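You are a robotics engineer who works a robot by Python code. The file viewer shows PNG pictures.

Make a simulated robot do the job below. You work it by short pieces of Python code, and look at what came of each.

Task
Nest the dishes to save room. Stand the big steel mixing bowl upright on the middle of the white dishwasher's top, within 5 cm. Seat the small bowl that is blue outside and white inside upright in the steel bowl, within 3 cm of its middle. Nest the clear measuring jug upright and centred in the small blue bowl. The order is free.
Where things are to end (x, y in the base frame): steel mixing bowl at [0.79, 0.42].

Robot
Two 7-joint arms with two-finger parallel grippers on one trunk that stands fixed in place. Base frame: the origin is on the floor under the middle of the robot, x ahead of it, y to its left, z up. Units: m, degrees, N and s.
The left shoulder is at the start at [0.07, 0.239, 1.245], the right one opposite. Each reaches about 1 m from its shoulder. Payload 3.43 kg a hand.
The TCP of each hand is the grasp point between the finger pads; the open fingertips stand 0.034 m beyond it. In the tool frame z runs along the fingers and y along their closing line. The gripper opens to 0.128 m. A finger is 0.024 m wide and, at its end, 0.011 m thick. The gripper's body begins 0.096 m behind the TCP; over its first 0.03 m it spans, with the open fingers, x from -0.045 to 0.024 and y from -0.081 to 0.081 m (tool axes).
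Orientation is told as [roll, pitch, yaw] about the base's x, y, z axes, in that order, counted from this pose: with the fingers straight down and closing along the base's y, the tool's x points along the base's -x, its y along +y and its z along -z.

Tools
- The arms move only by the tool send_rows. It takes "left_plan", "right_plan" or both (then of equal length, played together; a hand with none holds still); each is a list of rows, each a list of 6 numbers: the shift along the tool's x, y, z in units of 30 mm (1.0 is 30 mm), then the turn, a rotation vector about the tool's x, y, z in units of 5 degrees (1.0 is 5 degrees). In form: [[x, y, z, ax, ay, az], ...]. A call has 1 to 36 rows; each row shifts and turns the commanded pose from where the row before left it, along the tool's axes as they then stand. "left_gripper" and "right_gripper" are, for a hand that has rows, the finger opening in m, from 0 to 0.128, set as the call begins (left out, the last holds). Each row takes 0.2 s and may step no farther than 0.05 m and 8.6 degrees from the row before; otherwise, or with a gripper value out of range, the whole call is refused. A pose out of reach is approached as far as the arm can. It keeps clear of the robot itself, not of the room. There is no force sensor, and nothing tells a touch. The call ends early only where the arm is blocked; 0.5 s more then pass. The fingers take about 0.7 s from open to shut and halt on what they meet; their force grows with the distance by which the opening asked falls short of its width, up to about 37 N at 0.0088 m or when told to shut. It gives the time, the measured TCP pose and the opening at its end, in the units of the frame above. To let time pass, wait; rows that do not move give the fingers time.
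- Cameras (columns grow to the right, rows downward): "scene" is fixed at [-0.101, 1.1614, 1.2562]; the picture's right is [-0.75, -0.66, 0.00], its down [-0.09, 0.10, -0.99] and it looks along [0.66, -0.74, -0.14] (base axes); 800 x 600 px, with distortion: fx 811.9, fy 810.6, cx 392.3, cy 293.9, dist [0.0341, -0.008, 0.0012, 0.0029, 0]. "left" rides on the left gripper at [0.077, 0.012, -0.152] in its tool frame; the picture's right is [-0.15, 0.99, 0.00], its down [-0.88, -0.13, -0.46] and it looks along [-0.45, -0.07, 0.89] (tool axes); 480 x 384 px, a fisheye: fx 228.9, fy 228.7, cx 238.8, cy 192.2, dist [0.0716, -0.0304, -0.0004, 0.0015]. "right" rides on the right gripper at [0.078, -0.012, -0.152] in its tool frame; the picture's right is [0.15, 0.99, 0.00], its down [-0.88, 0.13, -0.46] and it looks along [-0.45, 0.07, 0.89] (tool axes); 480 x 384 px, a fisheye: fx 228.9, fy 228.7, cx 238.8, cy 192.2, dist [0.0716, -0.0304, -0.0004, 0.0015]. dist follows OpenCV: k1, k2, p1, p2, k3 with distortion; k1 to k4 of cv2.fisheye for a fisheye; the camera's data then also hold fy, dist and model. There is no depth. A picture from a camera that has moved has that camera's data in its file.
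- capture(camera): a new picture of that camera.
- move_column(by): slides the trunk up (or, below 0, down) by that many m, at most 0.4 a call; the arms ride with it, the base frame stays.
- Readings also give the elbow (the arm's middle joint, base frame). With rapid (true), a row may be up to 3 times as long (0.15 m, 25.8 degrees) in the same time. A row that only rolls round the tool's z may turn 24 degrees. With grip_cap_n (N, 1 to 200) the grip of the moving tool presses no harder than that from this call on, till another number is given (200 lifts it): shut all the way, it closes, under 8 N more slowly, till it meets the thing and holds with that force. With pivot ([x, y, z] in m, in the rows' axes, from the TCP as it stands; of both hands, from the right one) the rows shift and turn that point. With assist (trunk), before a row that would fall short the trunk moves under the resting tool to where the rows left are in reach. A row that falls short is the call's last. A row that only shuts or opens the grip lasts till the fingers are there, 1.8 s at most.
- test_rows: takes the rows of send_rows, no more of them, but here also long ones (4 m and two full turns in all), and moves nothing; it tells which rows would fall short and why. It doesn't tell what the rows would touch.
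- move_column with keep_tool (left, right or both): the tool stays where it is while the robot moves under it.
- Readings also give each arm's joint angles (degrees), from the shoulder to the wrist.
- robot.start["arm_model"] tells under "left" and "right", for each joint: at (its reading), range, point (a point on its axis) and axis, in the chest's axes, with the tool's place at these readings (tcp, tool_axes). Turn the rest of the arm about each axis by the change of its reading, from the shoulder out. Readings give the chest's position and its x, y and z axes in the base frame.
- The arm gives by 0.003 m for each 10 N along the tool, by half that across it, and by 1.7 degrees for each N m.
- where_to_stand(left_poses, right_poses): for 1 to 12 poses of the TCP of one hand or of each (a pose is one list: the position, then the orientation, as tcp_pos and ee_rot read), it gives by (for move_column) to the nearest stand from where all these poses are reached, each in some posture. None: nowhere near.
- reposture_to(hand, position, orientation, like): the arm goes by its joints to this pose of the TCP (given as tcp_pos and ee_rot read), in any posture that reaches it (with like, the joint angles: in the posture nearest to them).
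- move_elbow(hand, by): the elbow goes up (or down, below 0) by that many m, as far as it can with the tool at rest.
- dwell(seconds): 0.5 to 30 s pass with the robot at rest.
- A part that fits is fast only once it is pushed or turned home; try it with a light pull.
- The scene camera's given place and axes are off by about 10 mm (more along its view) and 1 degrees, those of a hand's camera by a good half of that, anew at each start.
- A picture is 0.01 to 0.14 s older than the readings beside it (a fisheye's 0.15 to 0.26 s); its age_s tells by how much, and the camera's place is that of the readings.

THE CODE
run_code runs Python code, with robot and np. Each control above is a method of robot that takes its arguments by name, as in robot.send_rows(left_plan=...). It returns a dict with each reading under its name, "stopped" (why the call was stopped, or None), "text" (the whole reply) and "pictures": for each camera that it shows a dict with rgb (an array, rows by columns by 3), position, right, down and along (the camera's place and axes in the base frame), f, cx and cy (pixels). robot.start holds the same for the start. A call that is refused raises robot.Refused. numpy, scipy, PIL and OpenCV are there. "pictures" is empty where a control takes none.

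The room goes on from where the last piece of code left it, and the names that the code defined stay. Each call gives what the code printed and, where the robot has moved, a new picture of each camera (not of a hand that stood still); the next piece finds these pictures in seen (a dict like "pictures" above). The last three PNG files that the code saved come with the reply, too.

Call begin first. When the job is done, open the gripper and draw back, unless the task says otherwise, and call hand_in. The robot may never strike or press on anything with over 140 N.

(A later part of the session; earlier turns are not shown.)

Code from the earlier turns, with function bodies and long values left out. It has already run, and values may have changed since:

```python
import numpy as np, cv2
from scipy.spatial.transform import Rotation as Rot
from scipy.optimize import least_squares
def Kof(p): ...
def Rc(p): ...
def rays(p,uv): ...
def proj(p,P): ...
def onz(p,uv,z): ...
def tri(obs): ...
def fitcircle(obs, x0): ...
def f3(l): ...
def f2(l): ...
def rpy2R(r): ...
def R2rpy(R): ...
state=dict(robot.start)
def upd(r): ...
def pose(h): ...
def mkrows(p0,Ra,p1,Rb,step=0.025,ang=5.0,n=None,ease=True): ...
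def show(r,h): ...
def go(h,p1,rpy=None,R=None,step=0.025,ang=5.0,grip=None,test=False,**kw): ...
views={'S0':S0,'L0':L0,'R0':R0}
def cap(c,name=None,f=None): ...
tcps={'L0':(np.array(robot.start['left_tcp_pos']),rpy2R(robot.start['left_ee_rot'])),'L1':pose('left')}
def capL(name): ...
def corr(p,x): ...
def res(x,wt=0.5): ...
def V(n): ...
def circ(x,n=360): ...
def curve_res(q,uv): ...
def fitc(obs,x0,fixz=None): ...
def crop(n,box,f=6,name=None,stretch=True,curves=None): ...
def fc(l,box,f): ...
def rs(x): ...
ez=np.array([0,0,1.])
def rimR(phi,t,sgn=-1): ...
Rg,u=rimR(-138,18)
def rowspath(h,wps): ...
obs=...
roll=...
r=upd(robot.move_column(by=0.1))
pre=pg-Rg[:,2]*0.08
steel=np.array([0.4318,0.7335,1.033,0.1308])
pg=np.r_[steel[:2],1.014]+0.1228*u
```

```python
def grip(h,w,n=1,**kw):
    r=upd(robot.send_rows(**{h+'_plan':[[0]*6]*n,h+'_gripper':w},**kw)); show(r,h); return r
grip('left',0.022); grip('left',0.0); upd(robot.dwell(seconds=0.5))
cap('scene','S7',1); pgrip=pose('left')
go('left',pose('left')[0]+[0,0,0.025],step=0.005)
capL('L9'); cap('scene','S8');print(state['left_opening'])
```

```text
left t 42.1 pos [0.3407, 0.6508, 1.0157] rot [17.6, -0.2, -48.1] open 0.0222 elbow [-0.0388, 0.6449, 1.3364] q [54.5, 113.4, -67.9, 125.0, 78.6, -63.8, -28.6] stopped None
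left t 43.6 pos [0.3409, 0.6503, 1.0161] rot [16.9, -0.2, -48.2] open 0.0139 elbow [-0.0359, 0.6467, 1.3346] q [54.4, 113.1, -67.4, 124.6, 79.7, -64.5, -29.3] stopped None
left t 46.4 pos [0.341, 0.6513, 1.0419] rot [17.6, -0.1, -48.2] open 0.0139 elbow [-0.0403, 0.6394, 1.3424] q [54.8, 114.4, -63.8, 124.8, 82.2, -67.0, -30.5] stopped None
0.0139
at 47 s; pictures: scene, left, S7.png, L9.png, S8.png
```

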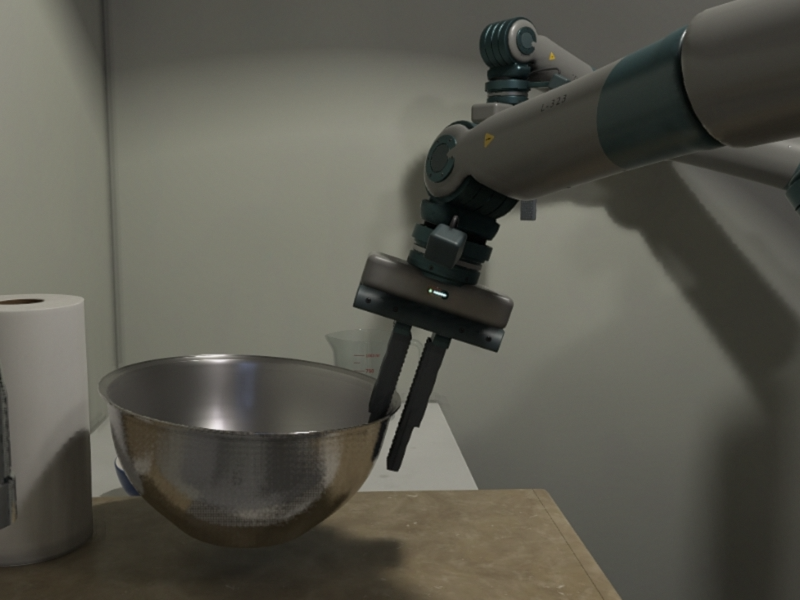

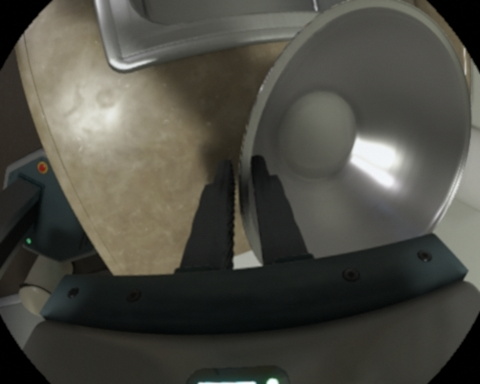

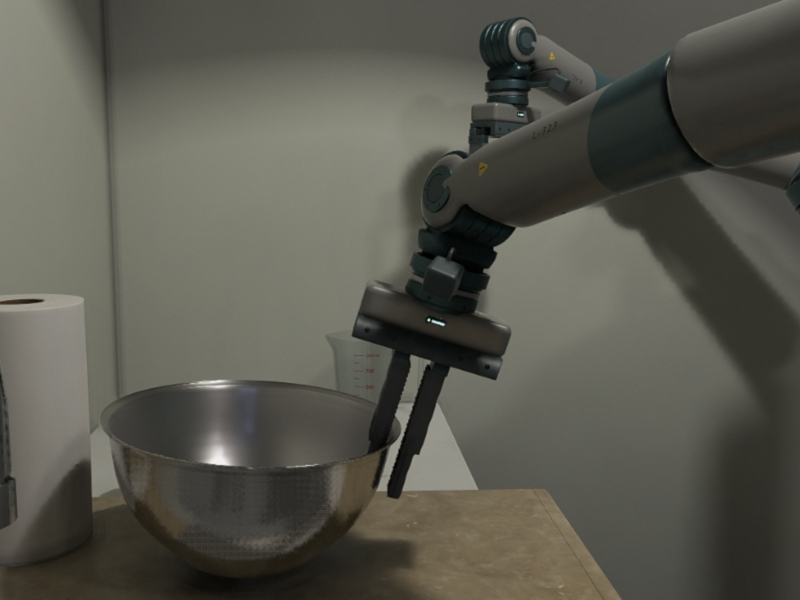

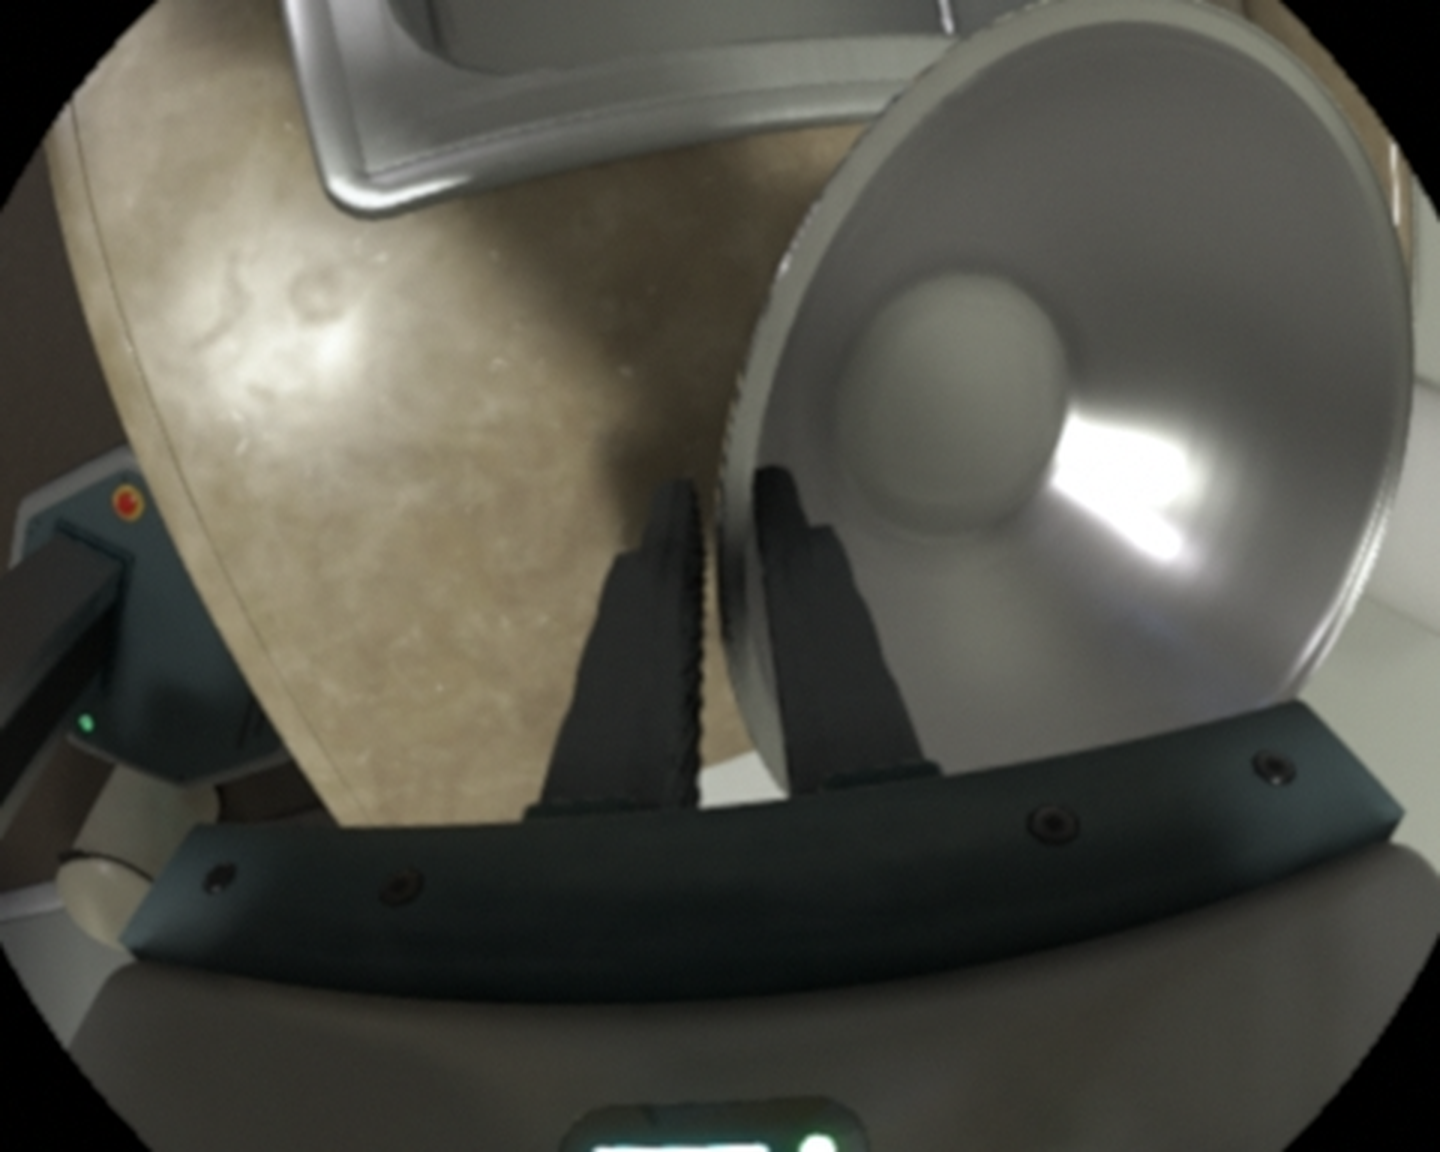

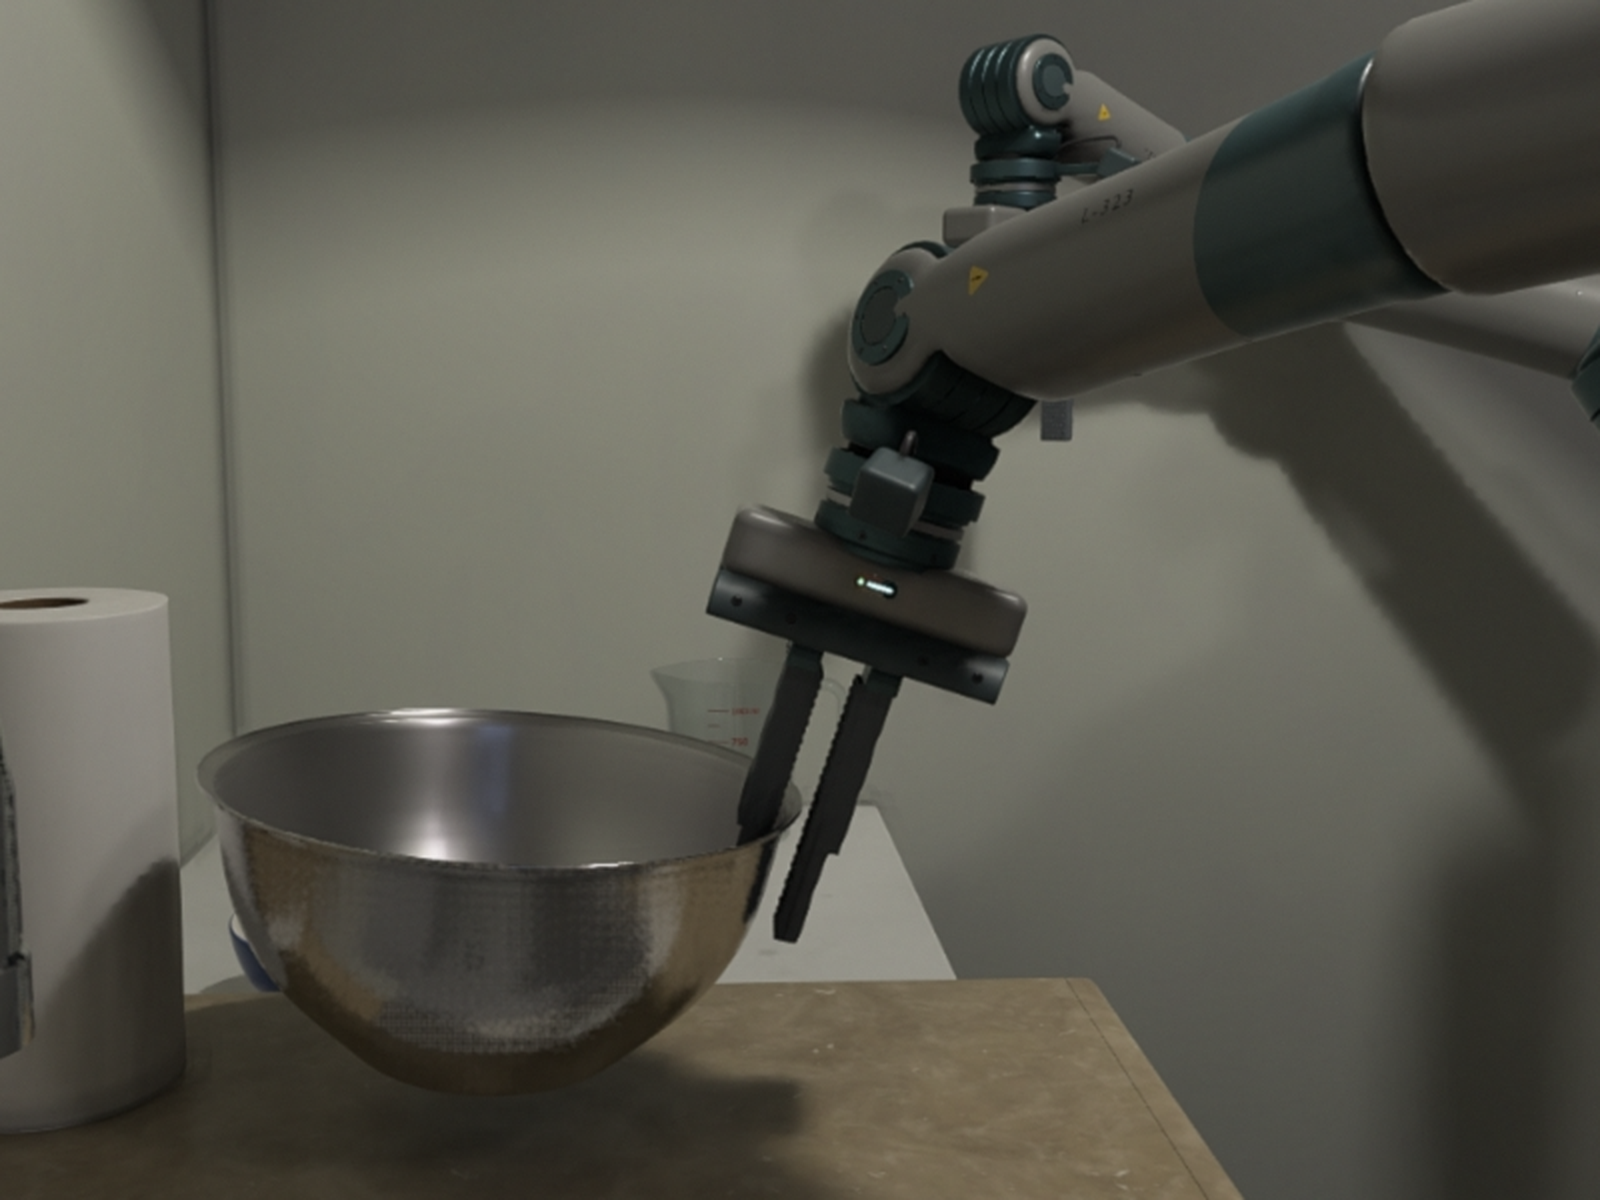

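```python
def circ3(c,nv,r,n=360):
    nv=nv/np.linalg.norm(nv); a=np.cross([0,1,0],nv); a/=np.linalg.norm(a); b=np.cross(nv,a)
    t=np.linspace(0,2*np.pi,n,endpoint=False)
    return c+r*(np.outer(np.cos(t),a)+np.outer(np.sin(t),b))
def fit3(parts,x0):
    # parts: (view, uv, radius, offset along the axis); x = centre, nx, ny
    def rs(x):
        nv=np.r_[x[3:5],1.]; nv/=np.linalg.norm(nv)
        return np.concatenate([curve_res(proj(V(v),circ3(x[:3]+nv*o,nv,r)),uv) for v,uv,r,o in parts])
    r=least_squares(rs,x0,x_scale=0.01); nv=np.r_[r.x[3:5],1.]; nv/=np.linalg.norm(nv)
    print('centre',r.x[:3].round(4),'normal',nv.round(4),'tilt',np.degrees(np.arccos(nv[2])).round(1),'res',r.fun.round(1))
    return r.x[:3],nv
c,nv=fit3([('S8',f2([[197,772],[802,806],[450,708],[300,720],[620,722],[570,870],[330,846],[720,855]]),0.1315,0),
           ('L9',f3([[1414,330],[1380,170],[1270,25],[1370,570],[1300,695],[790,252],[735,400],[870,120],[735,670]]),0.1308,0),
           ('L9',f3([[1069,380],[965,272],[836,420],[950,537]]),0.0564,-0.122)],[0.43,0.733,1.07,-0.06,-0.06])
pp,RR=tcps['L9']; cT=RR.T@(c-pp); nT=RR.T@nv; print(cT,nT)
def level(Rt,nT):
    n=Rt@nT; ax=np.cross(n,ez); return Rot.from_rotvec(ax/np.linalg.norm(ax)*np.arcsin(np.linalg.norm(ax))).as_matrix()@Rt
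Rl=level(RR,nT); print(R2rpy(Rl))
```

```text
centre [0.4364 0.7301 1.0711] normal [-0.0631 -0.0555  0.9965] tilt 4.8 res [ 2.1 -2.5 -0.4  0.1 -0.4 -1.1  0.4 -1.8 -0.1 -1.1 -2.2  0.3 -0.1  1.6
  0.4  0.7  1.9  1.4  0.6 -0.9  0.8]
[-0.00606148  0.12734849  0.00890955] [-0.0010283   0.22124272 -0.97521823]
[ 12.78204116  -0.05891715 -48.19331445]
at 47 s; pictures: none, as the robot has not moved
```

```python
def tcp_for(c,Rt,cT): return np.array(c)-Rt@cT
go('left',tcp_for([0.43,0.725,1.10],Rl,cT),R=Rl,step=0.01,ang=1.5)
go('left',tcp_for([0.48,0.60,1.10],Rl,cT),R=Rl,step=0.015)
cap('scene','S9',1)
print(go('left',tcp_for([0.79,0.418,1.10],Rl,cT),R=Rl,test=True))
go('left',tcp_for([0.79,0.418,1.10],Rl,cT),R=Rl,step=0.015)
go('left',tcp_for([0.79,0.418,1.02],Rl,cT),R=Rl,step=0.012)
capL('L10'); cap('scene','S10'); cap('right','R1');
```

```text
left t 48.8 pos [0.3314, 0.6444, 1.0795] rot [13.0, -0.1, -48.2] open 0.0139 elbow [-0.0449, 0.6401, 1.3434] q [57.1, 114.3, -58.7, 123.1, 90.2, -75.9, -34.5] stopped None
left t 51.5 pos [0.3834, 0.5204, 1.0802] rot [12.8, 0.1, -48.2] open 0.0139 elbow [0.061, 0.6686, 1.2851] q [57.1, 96.9, -47.7, 134.1, 86.4, -92.1, -9.9] stopped None
every row is in reach
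left t 57.1 pos [0.6934, 0.3383, 1.0804] rot [13.0, -0.3, -48.1] open 0.0139 elbow [0.4003, 0.5157, 1.2285] q [85.0, 44.2, -71.7, 91.9, 73.2, -103.9, -4.9] stopped None
left t 59.3 pos [0.6894, 0.3383, 0.9999] rot [12.7, -0.1, -48.1] open 0.0139 elbow [0.3897, 0.5235, 1.1936] q [77.6, 45.2, -73.6, 93.0, 68.5, -97.0, -3.9] stopped None
at 60 s; pictures: scene, left, L10.png, S10.png, R1.png
```

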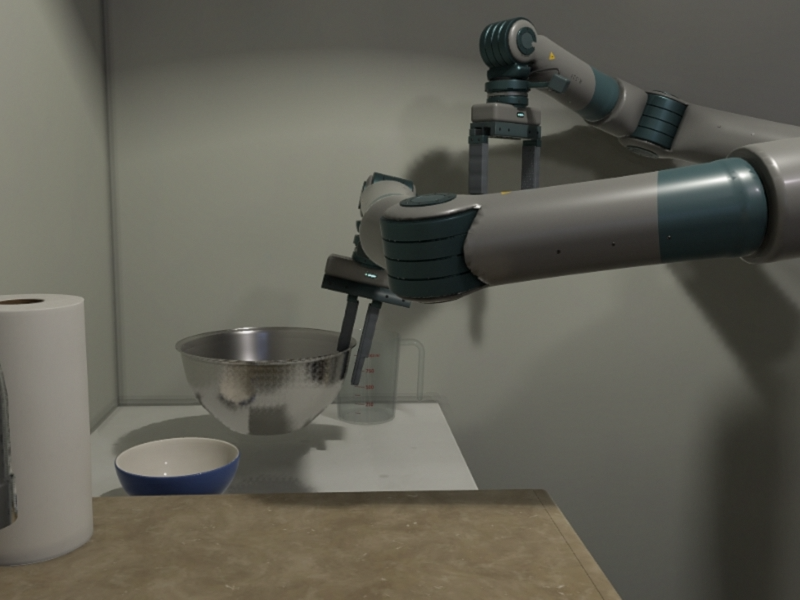

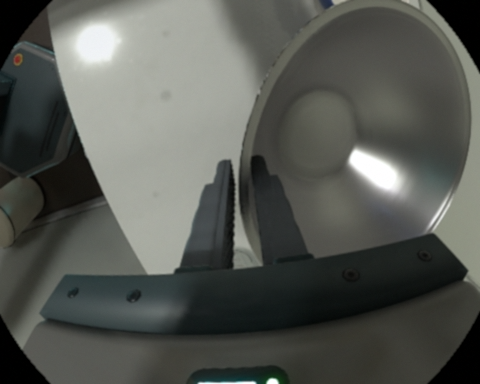

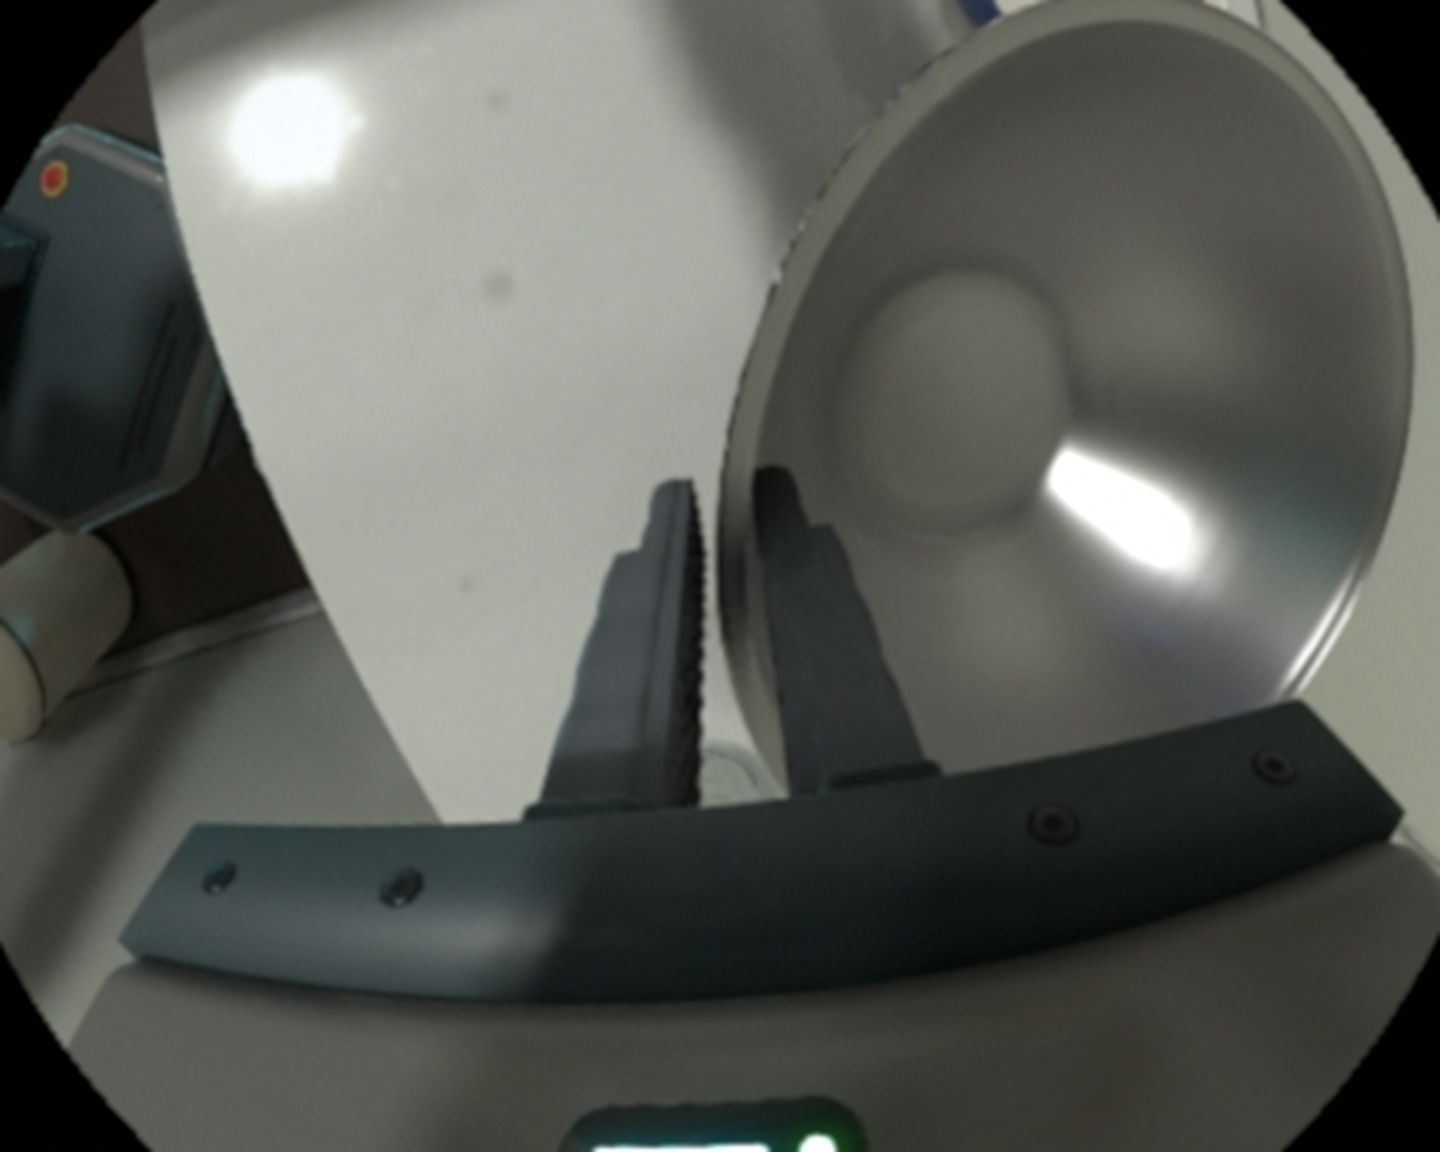

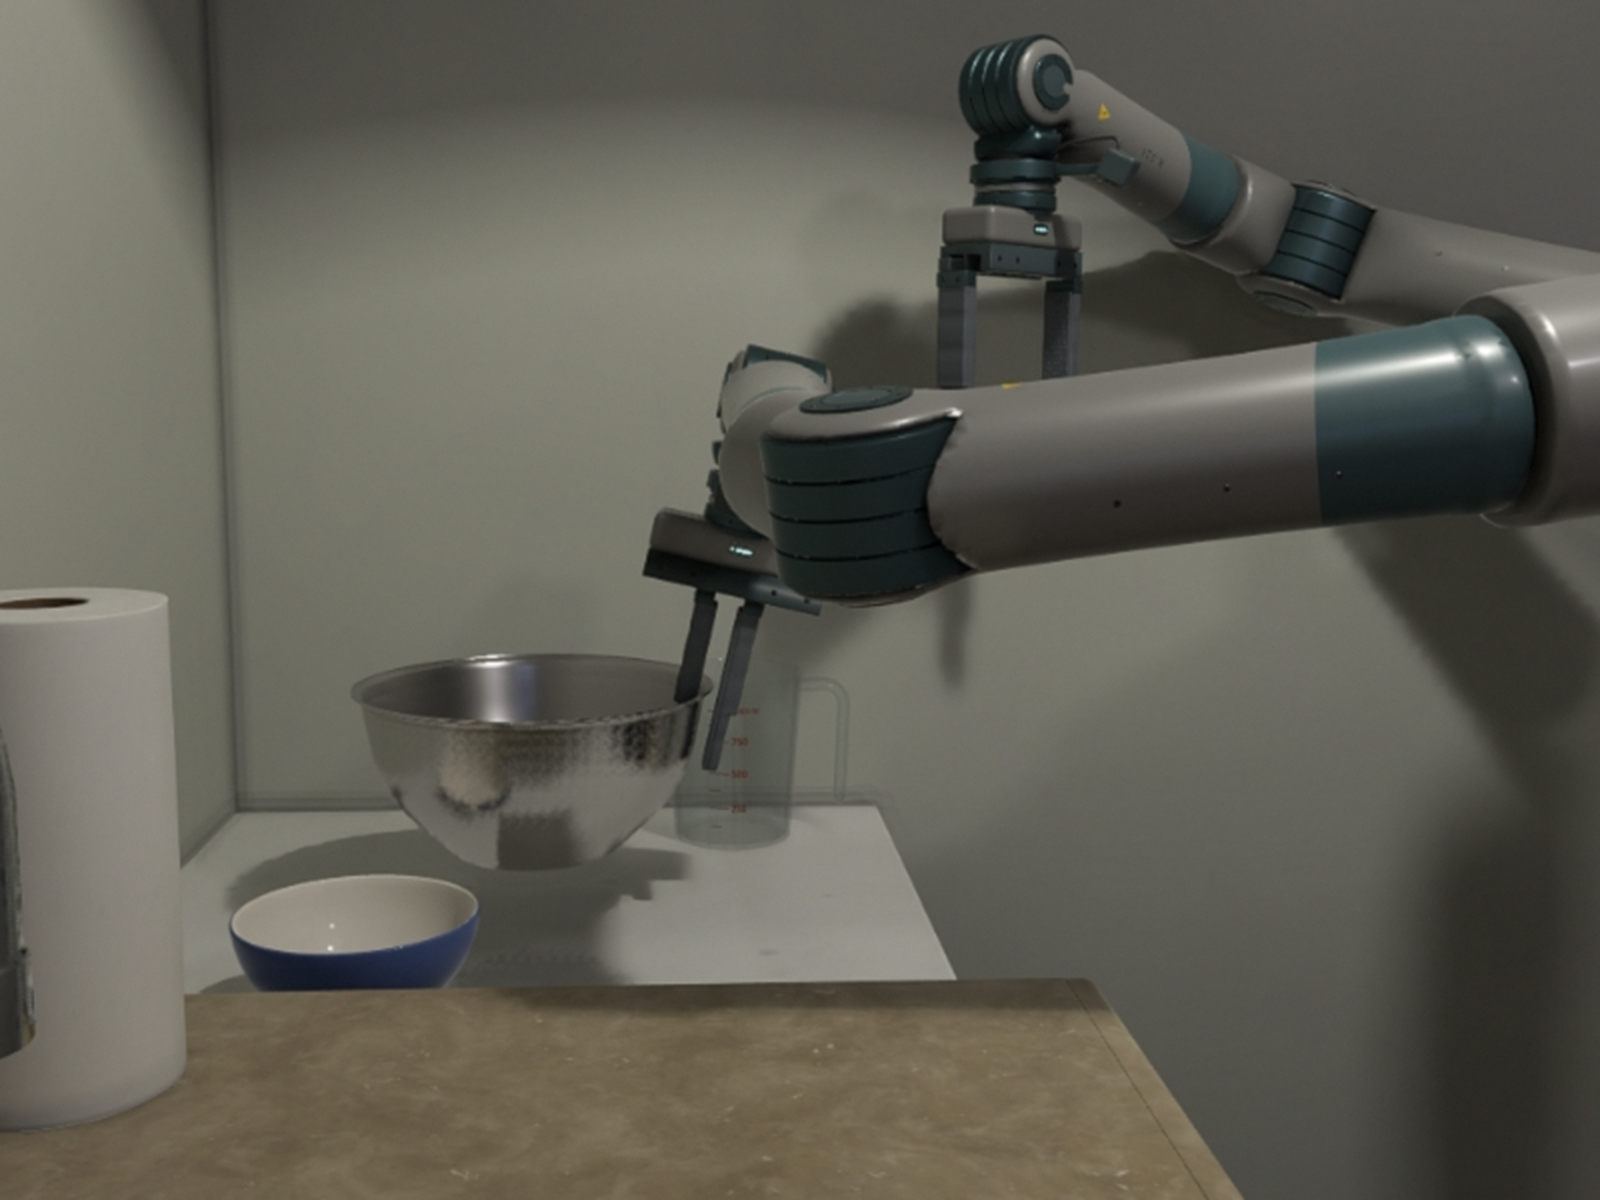

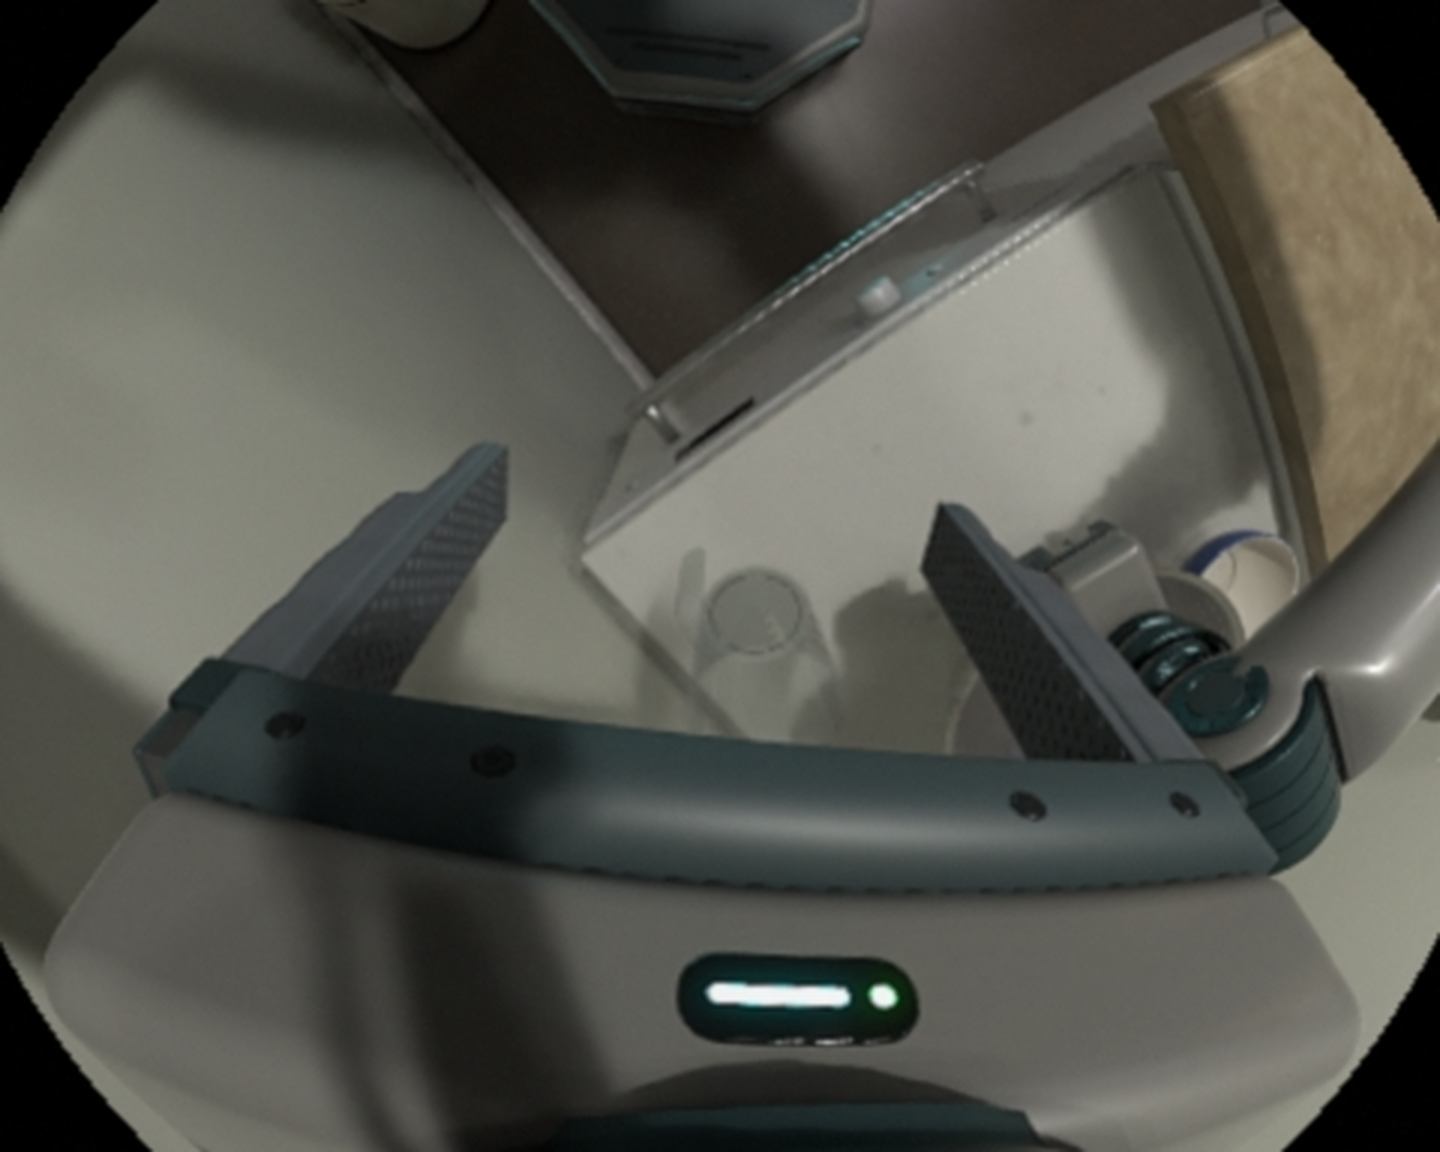

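```python
go('left',tcp_for([0.79,0.418,0.979],Rl,cT),R=Rl,step=0.007)
capL('L11'); cap('scene','S11')
pp,RR=pose('left'); c=pp+RR@cT; print(c,RR@nT)
crop('S11',(160,320,400,480),6,stretch=False,curves=[circ3(c,RR@nT,0.1308,90),circ([c[0],c[1],0.846,0.056],60)])
```

```text
left t 61.9 pos [0.6919, 0.3386, 0.96] rot [12.7, -0.1, -48.2] open 0.0139 elbow [0.3867, 0.5173, 1.1731] q [74.2, 44.6, -74.4, 91.8, 66.0, -93.6, -3.9] stopped None
[0.7897514  0.4185883  0.97921606] [5.86914669e-04 1.48995385e-03 9.99998718e-01]
at 62 s; pictures: scene, left, L11.png, S11.png, S11_c.png
```

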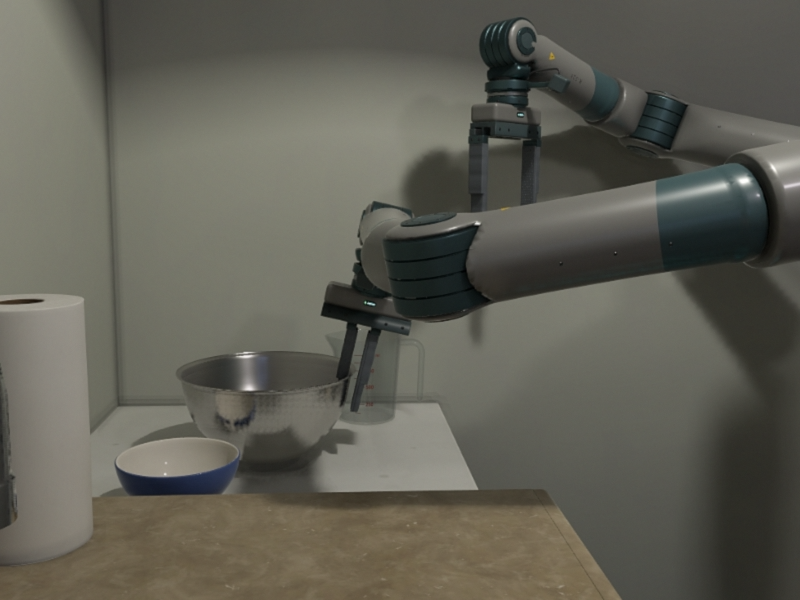

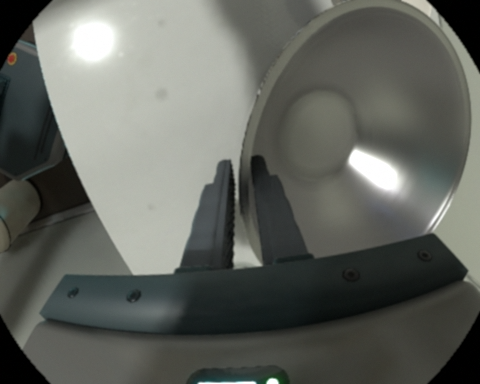

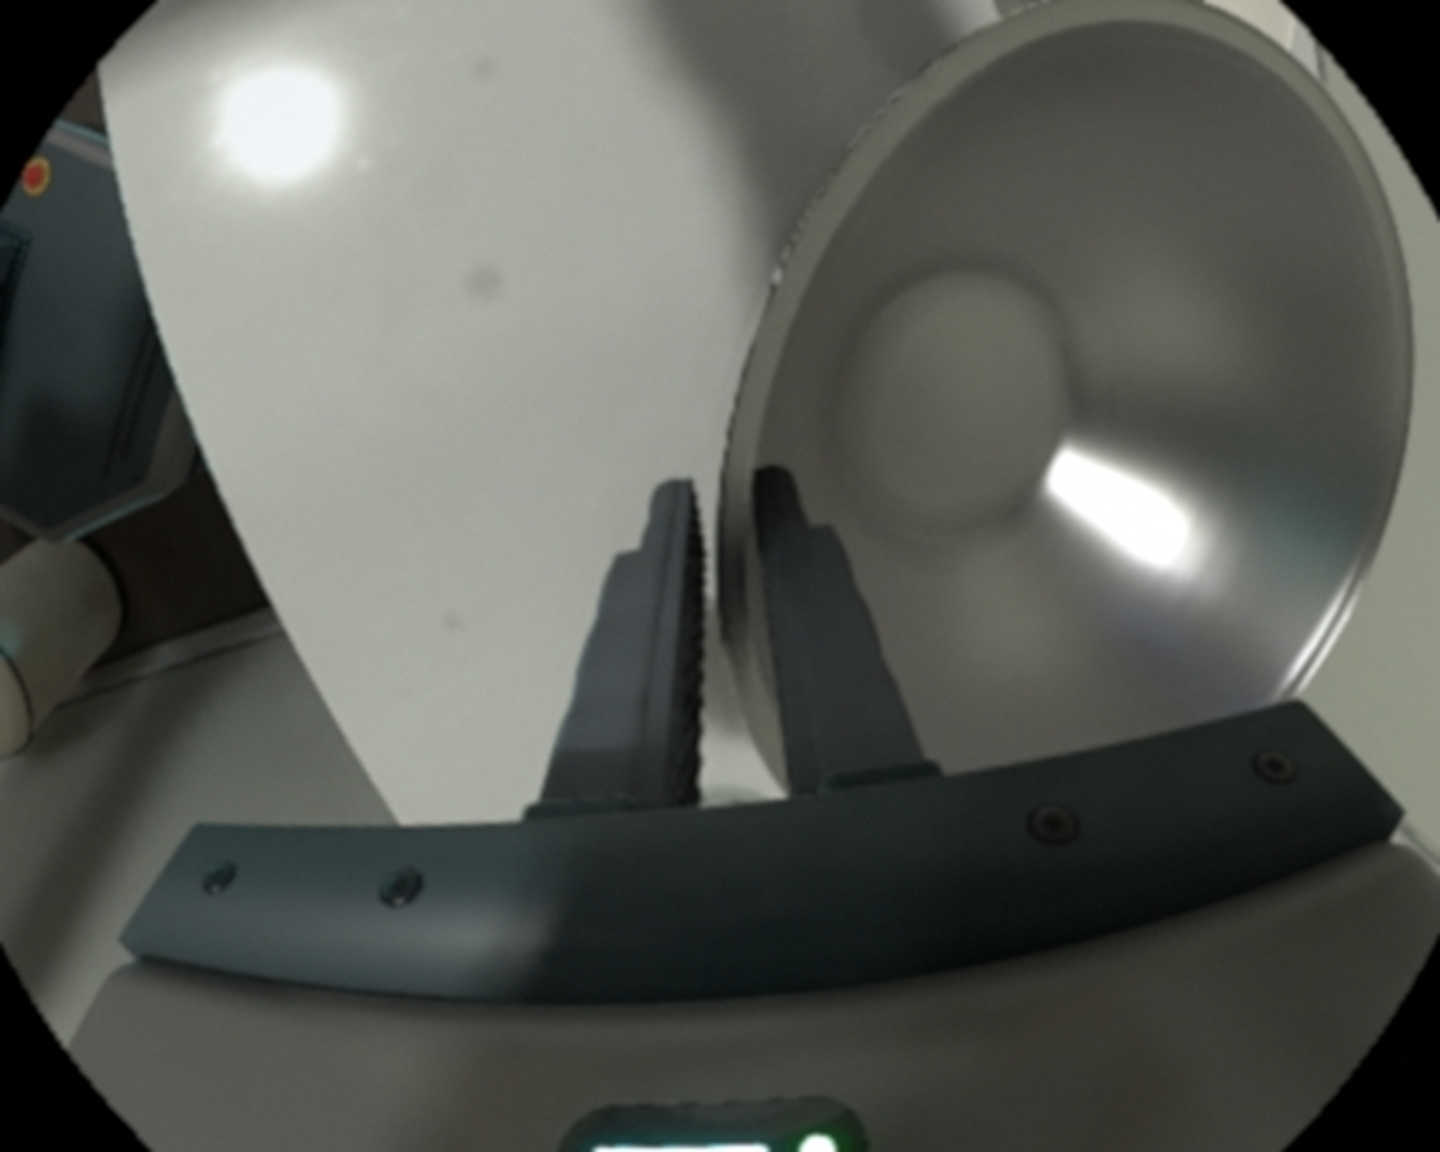

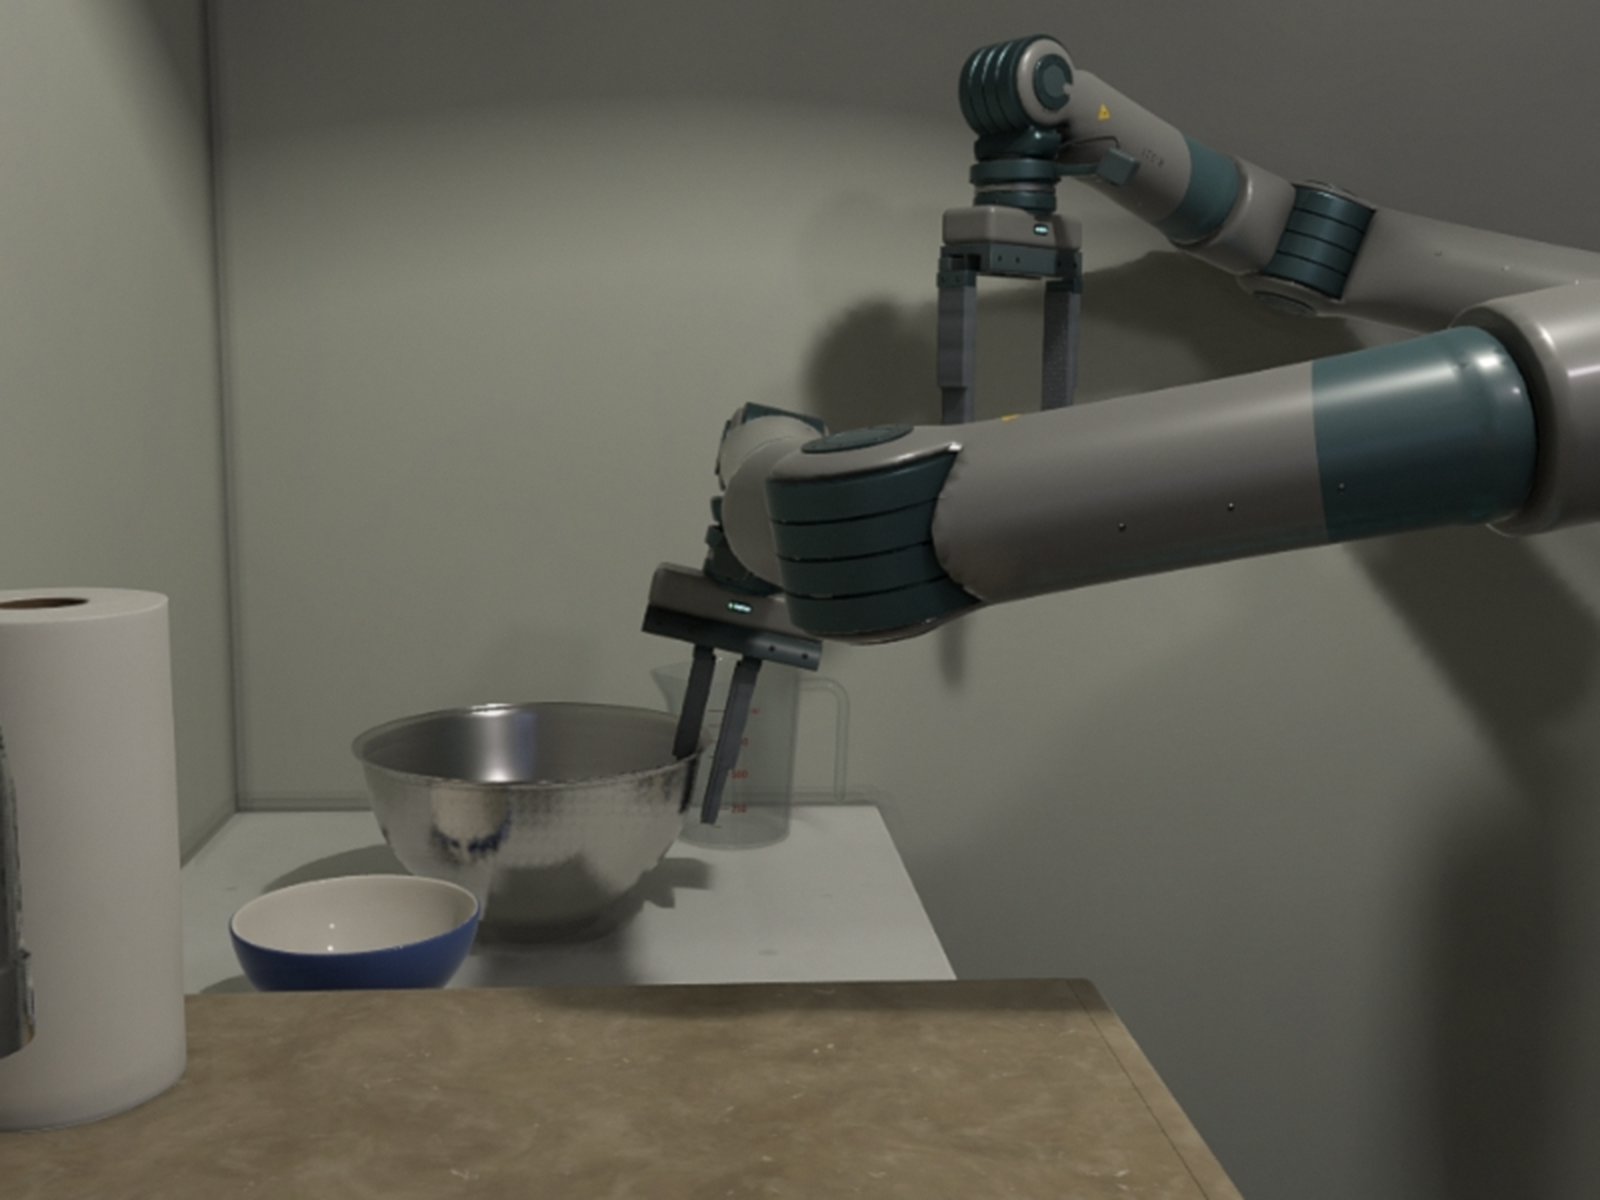

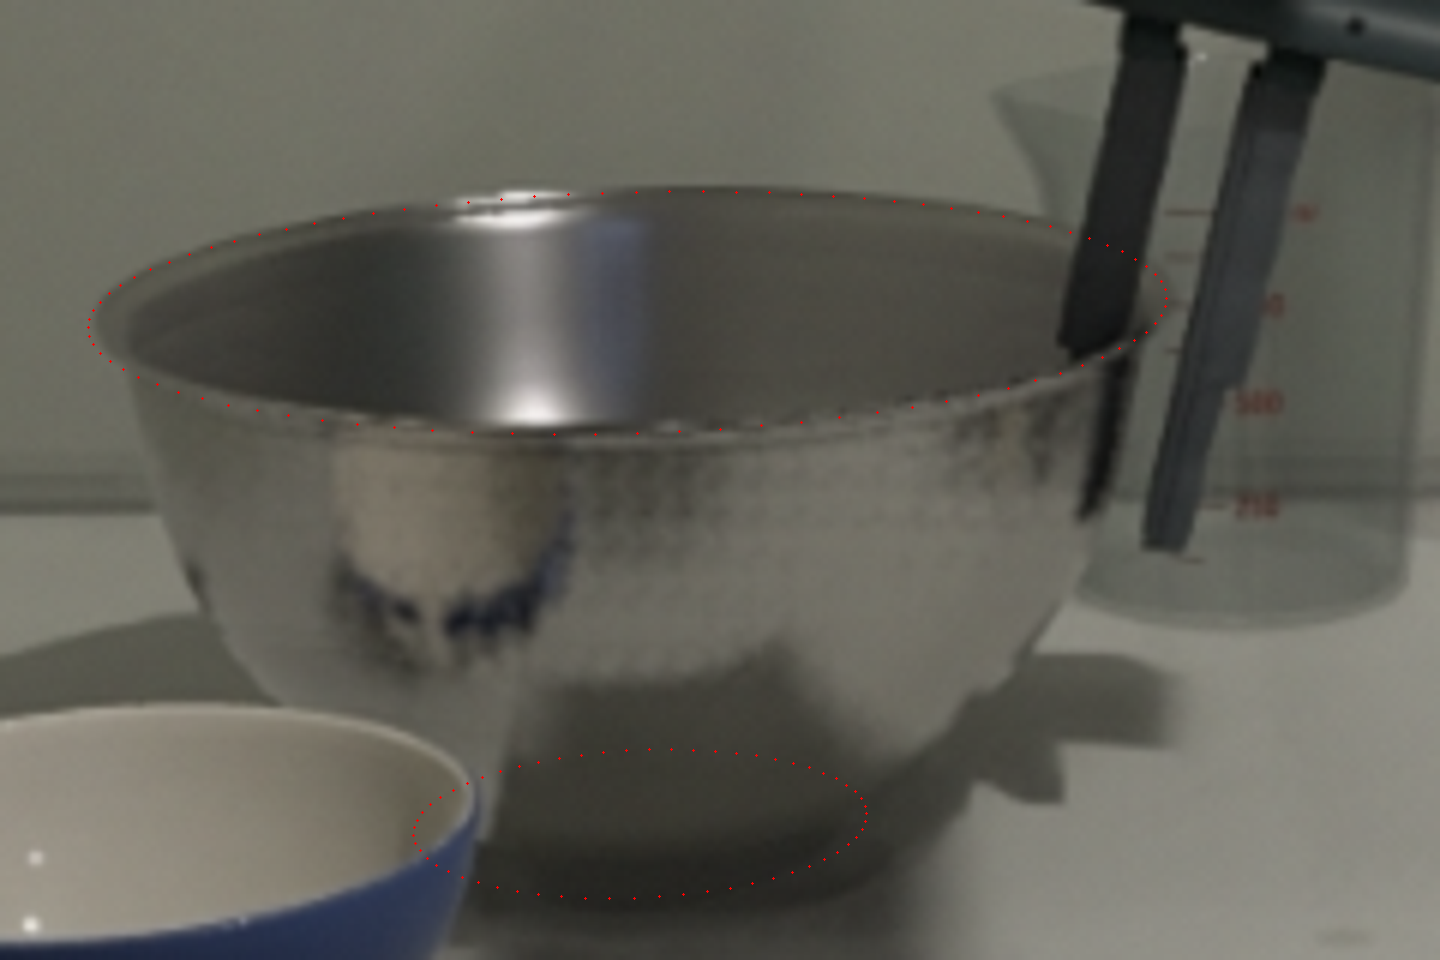

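```python
def nudge(h,d,n=2,**kw):
    p0,Ra=pose(h); row=[float(x) for x in np.r_[Ra.T@np.array(d)/n/0.03,0,0,0]]
    r=upd(robot.send_rows(**{h+'_plan':[row]*n},**kw)); show(r,h); return r
nudge('left',[0,0,-0.007],3)
nudge('left',[0,0,-0.003],2)
nudge('left',[0,0,-0.003],2)
capL('L12'); cap('scene','S12',1)
pp,RR=pose('left'); c=pp+RR@cT; print(c,RR@nT)
crop('S12',(160,320,400,480),6,stretch=False,curves=[circ3(c,RR@nT,0.1308,90),circ([c[0],c[1],0.846,0.056],60)])
```

```text
left t 63.3 pos [0.6908, 0.3386, 0.9533] rot [12.7, -0.1, -48.1] open 0.0139 elbow [0.3852, 0.5182, 1.1696] q [73.6, 44.6, -74.6, 91.6, 65.5, -92.9, -3.9] stopped None
left t 64.0 pos [0.6923, 0.3399, 0.9516] rot [12.7, -0.2, -48.1] open 0.0139 elbow [0.3855, 0.5185, 1.1709] q [73.4, 44.6, -74.6, 91.5, 65.3, -92.7, -3.9] stopped None
left t 64.7 pos [0.6916, 0.3375, 0.9489] rot [13.3, 0.1, -48.1] open 0.0139 elbow [0.3857, 0.5191, 1.1696] q [73.4, 44.4, -74.9, 91.6, 64.7, -92.8, -3.6] stopped None
[0.7894811  0.41692591 0.96951529] [-0.00489041 -0.00809304  0.99995529]
at 65 s; pictures: scene, left, L12.png, S12.png, S12_c.png
```

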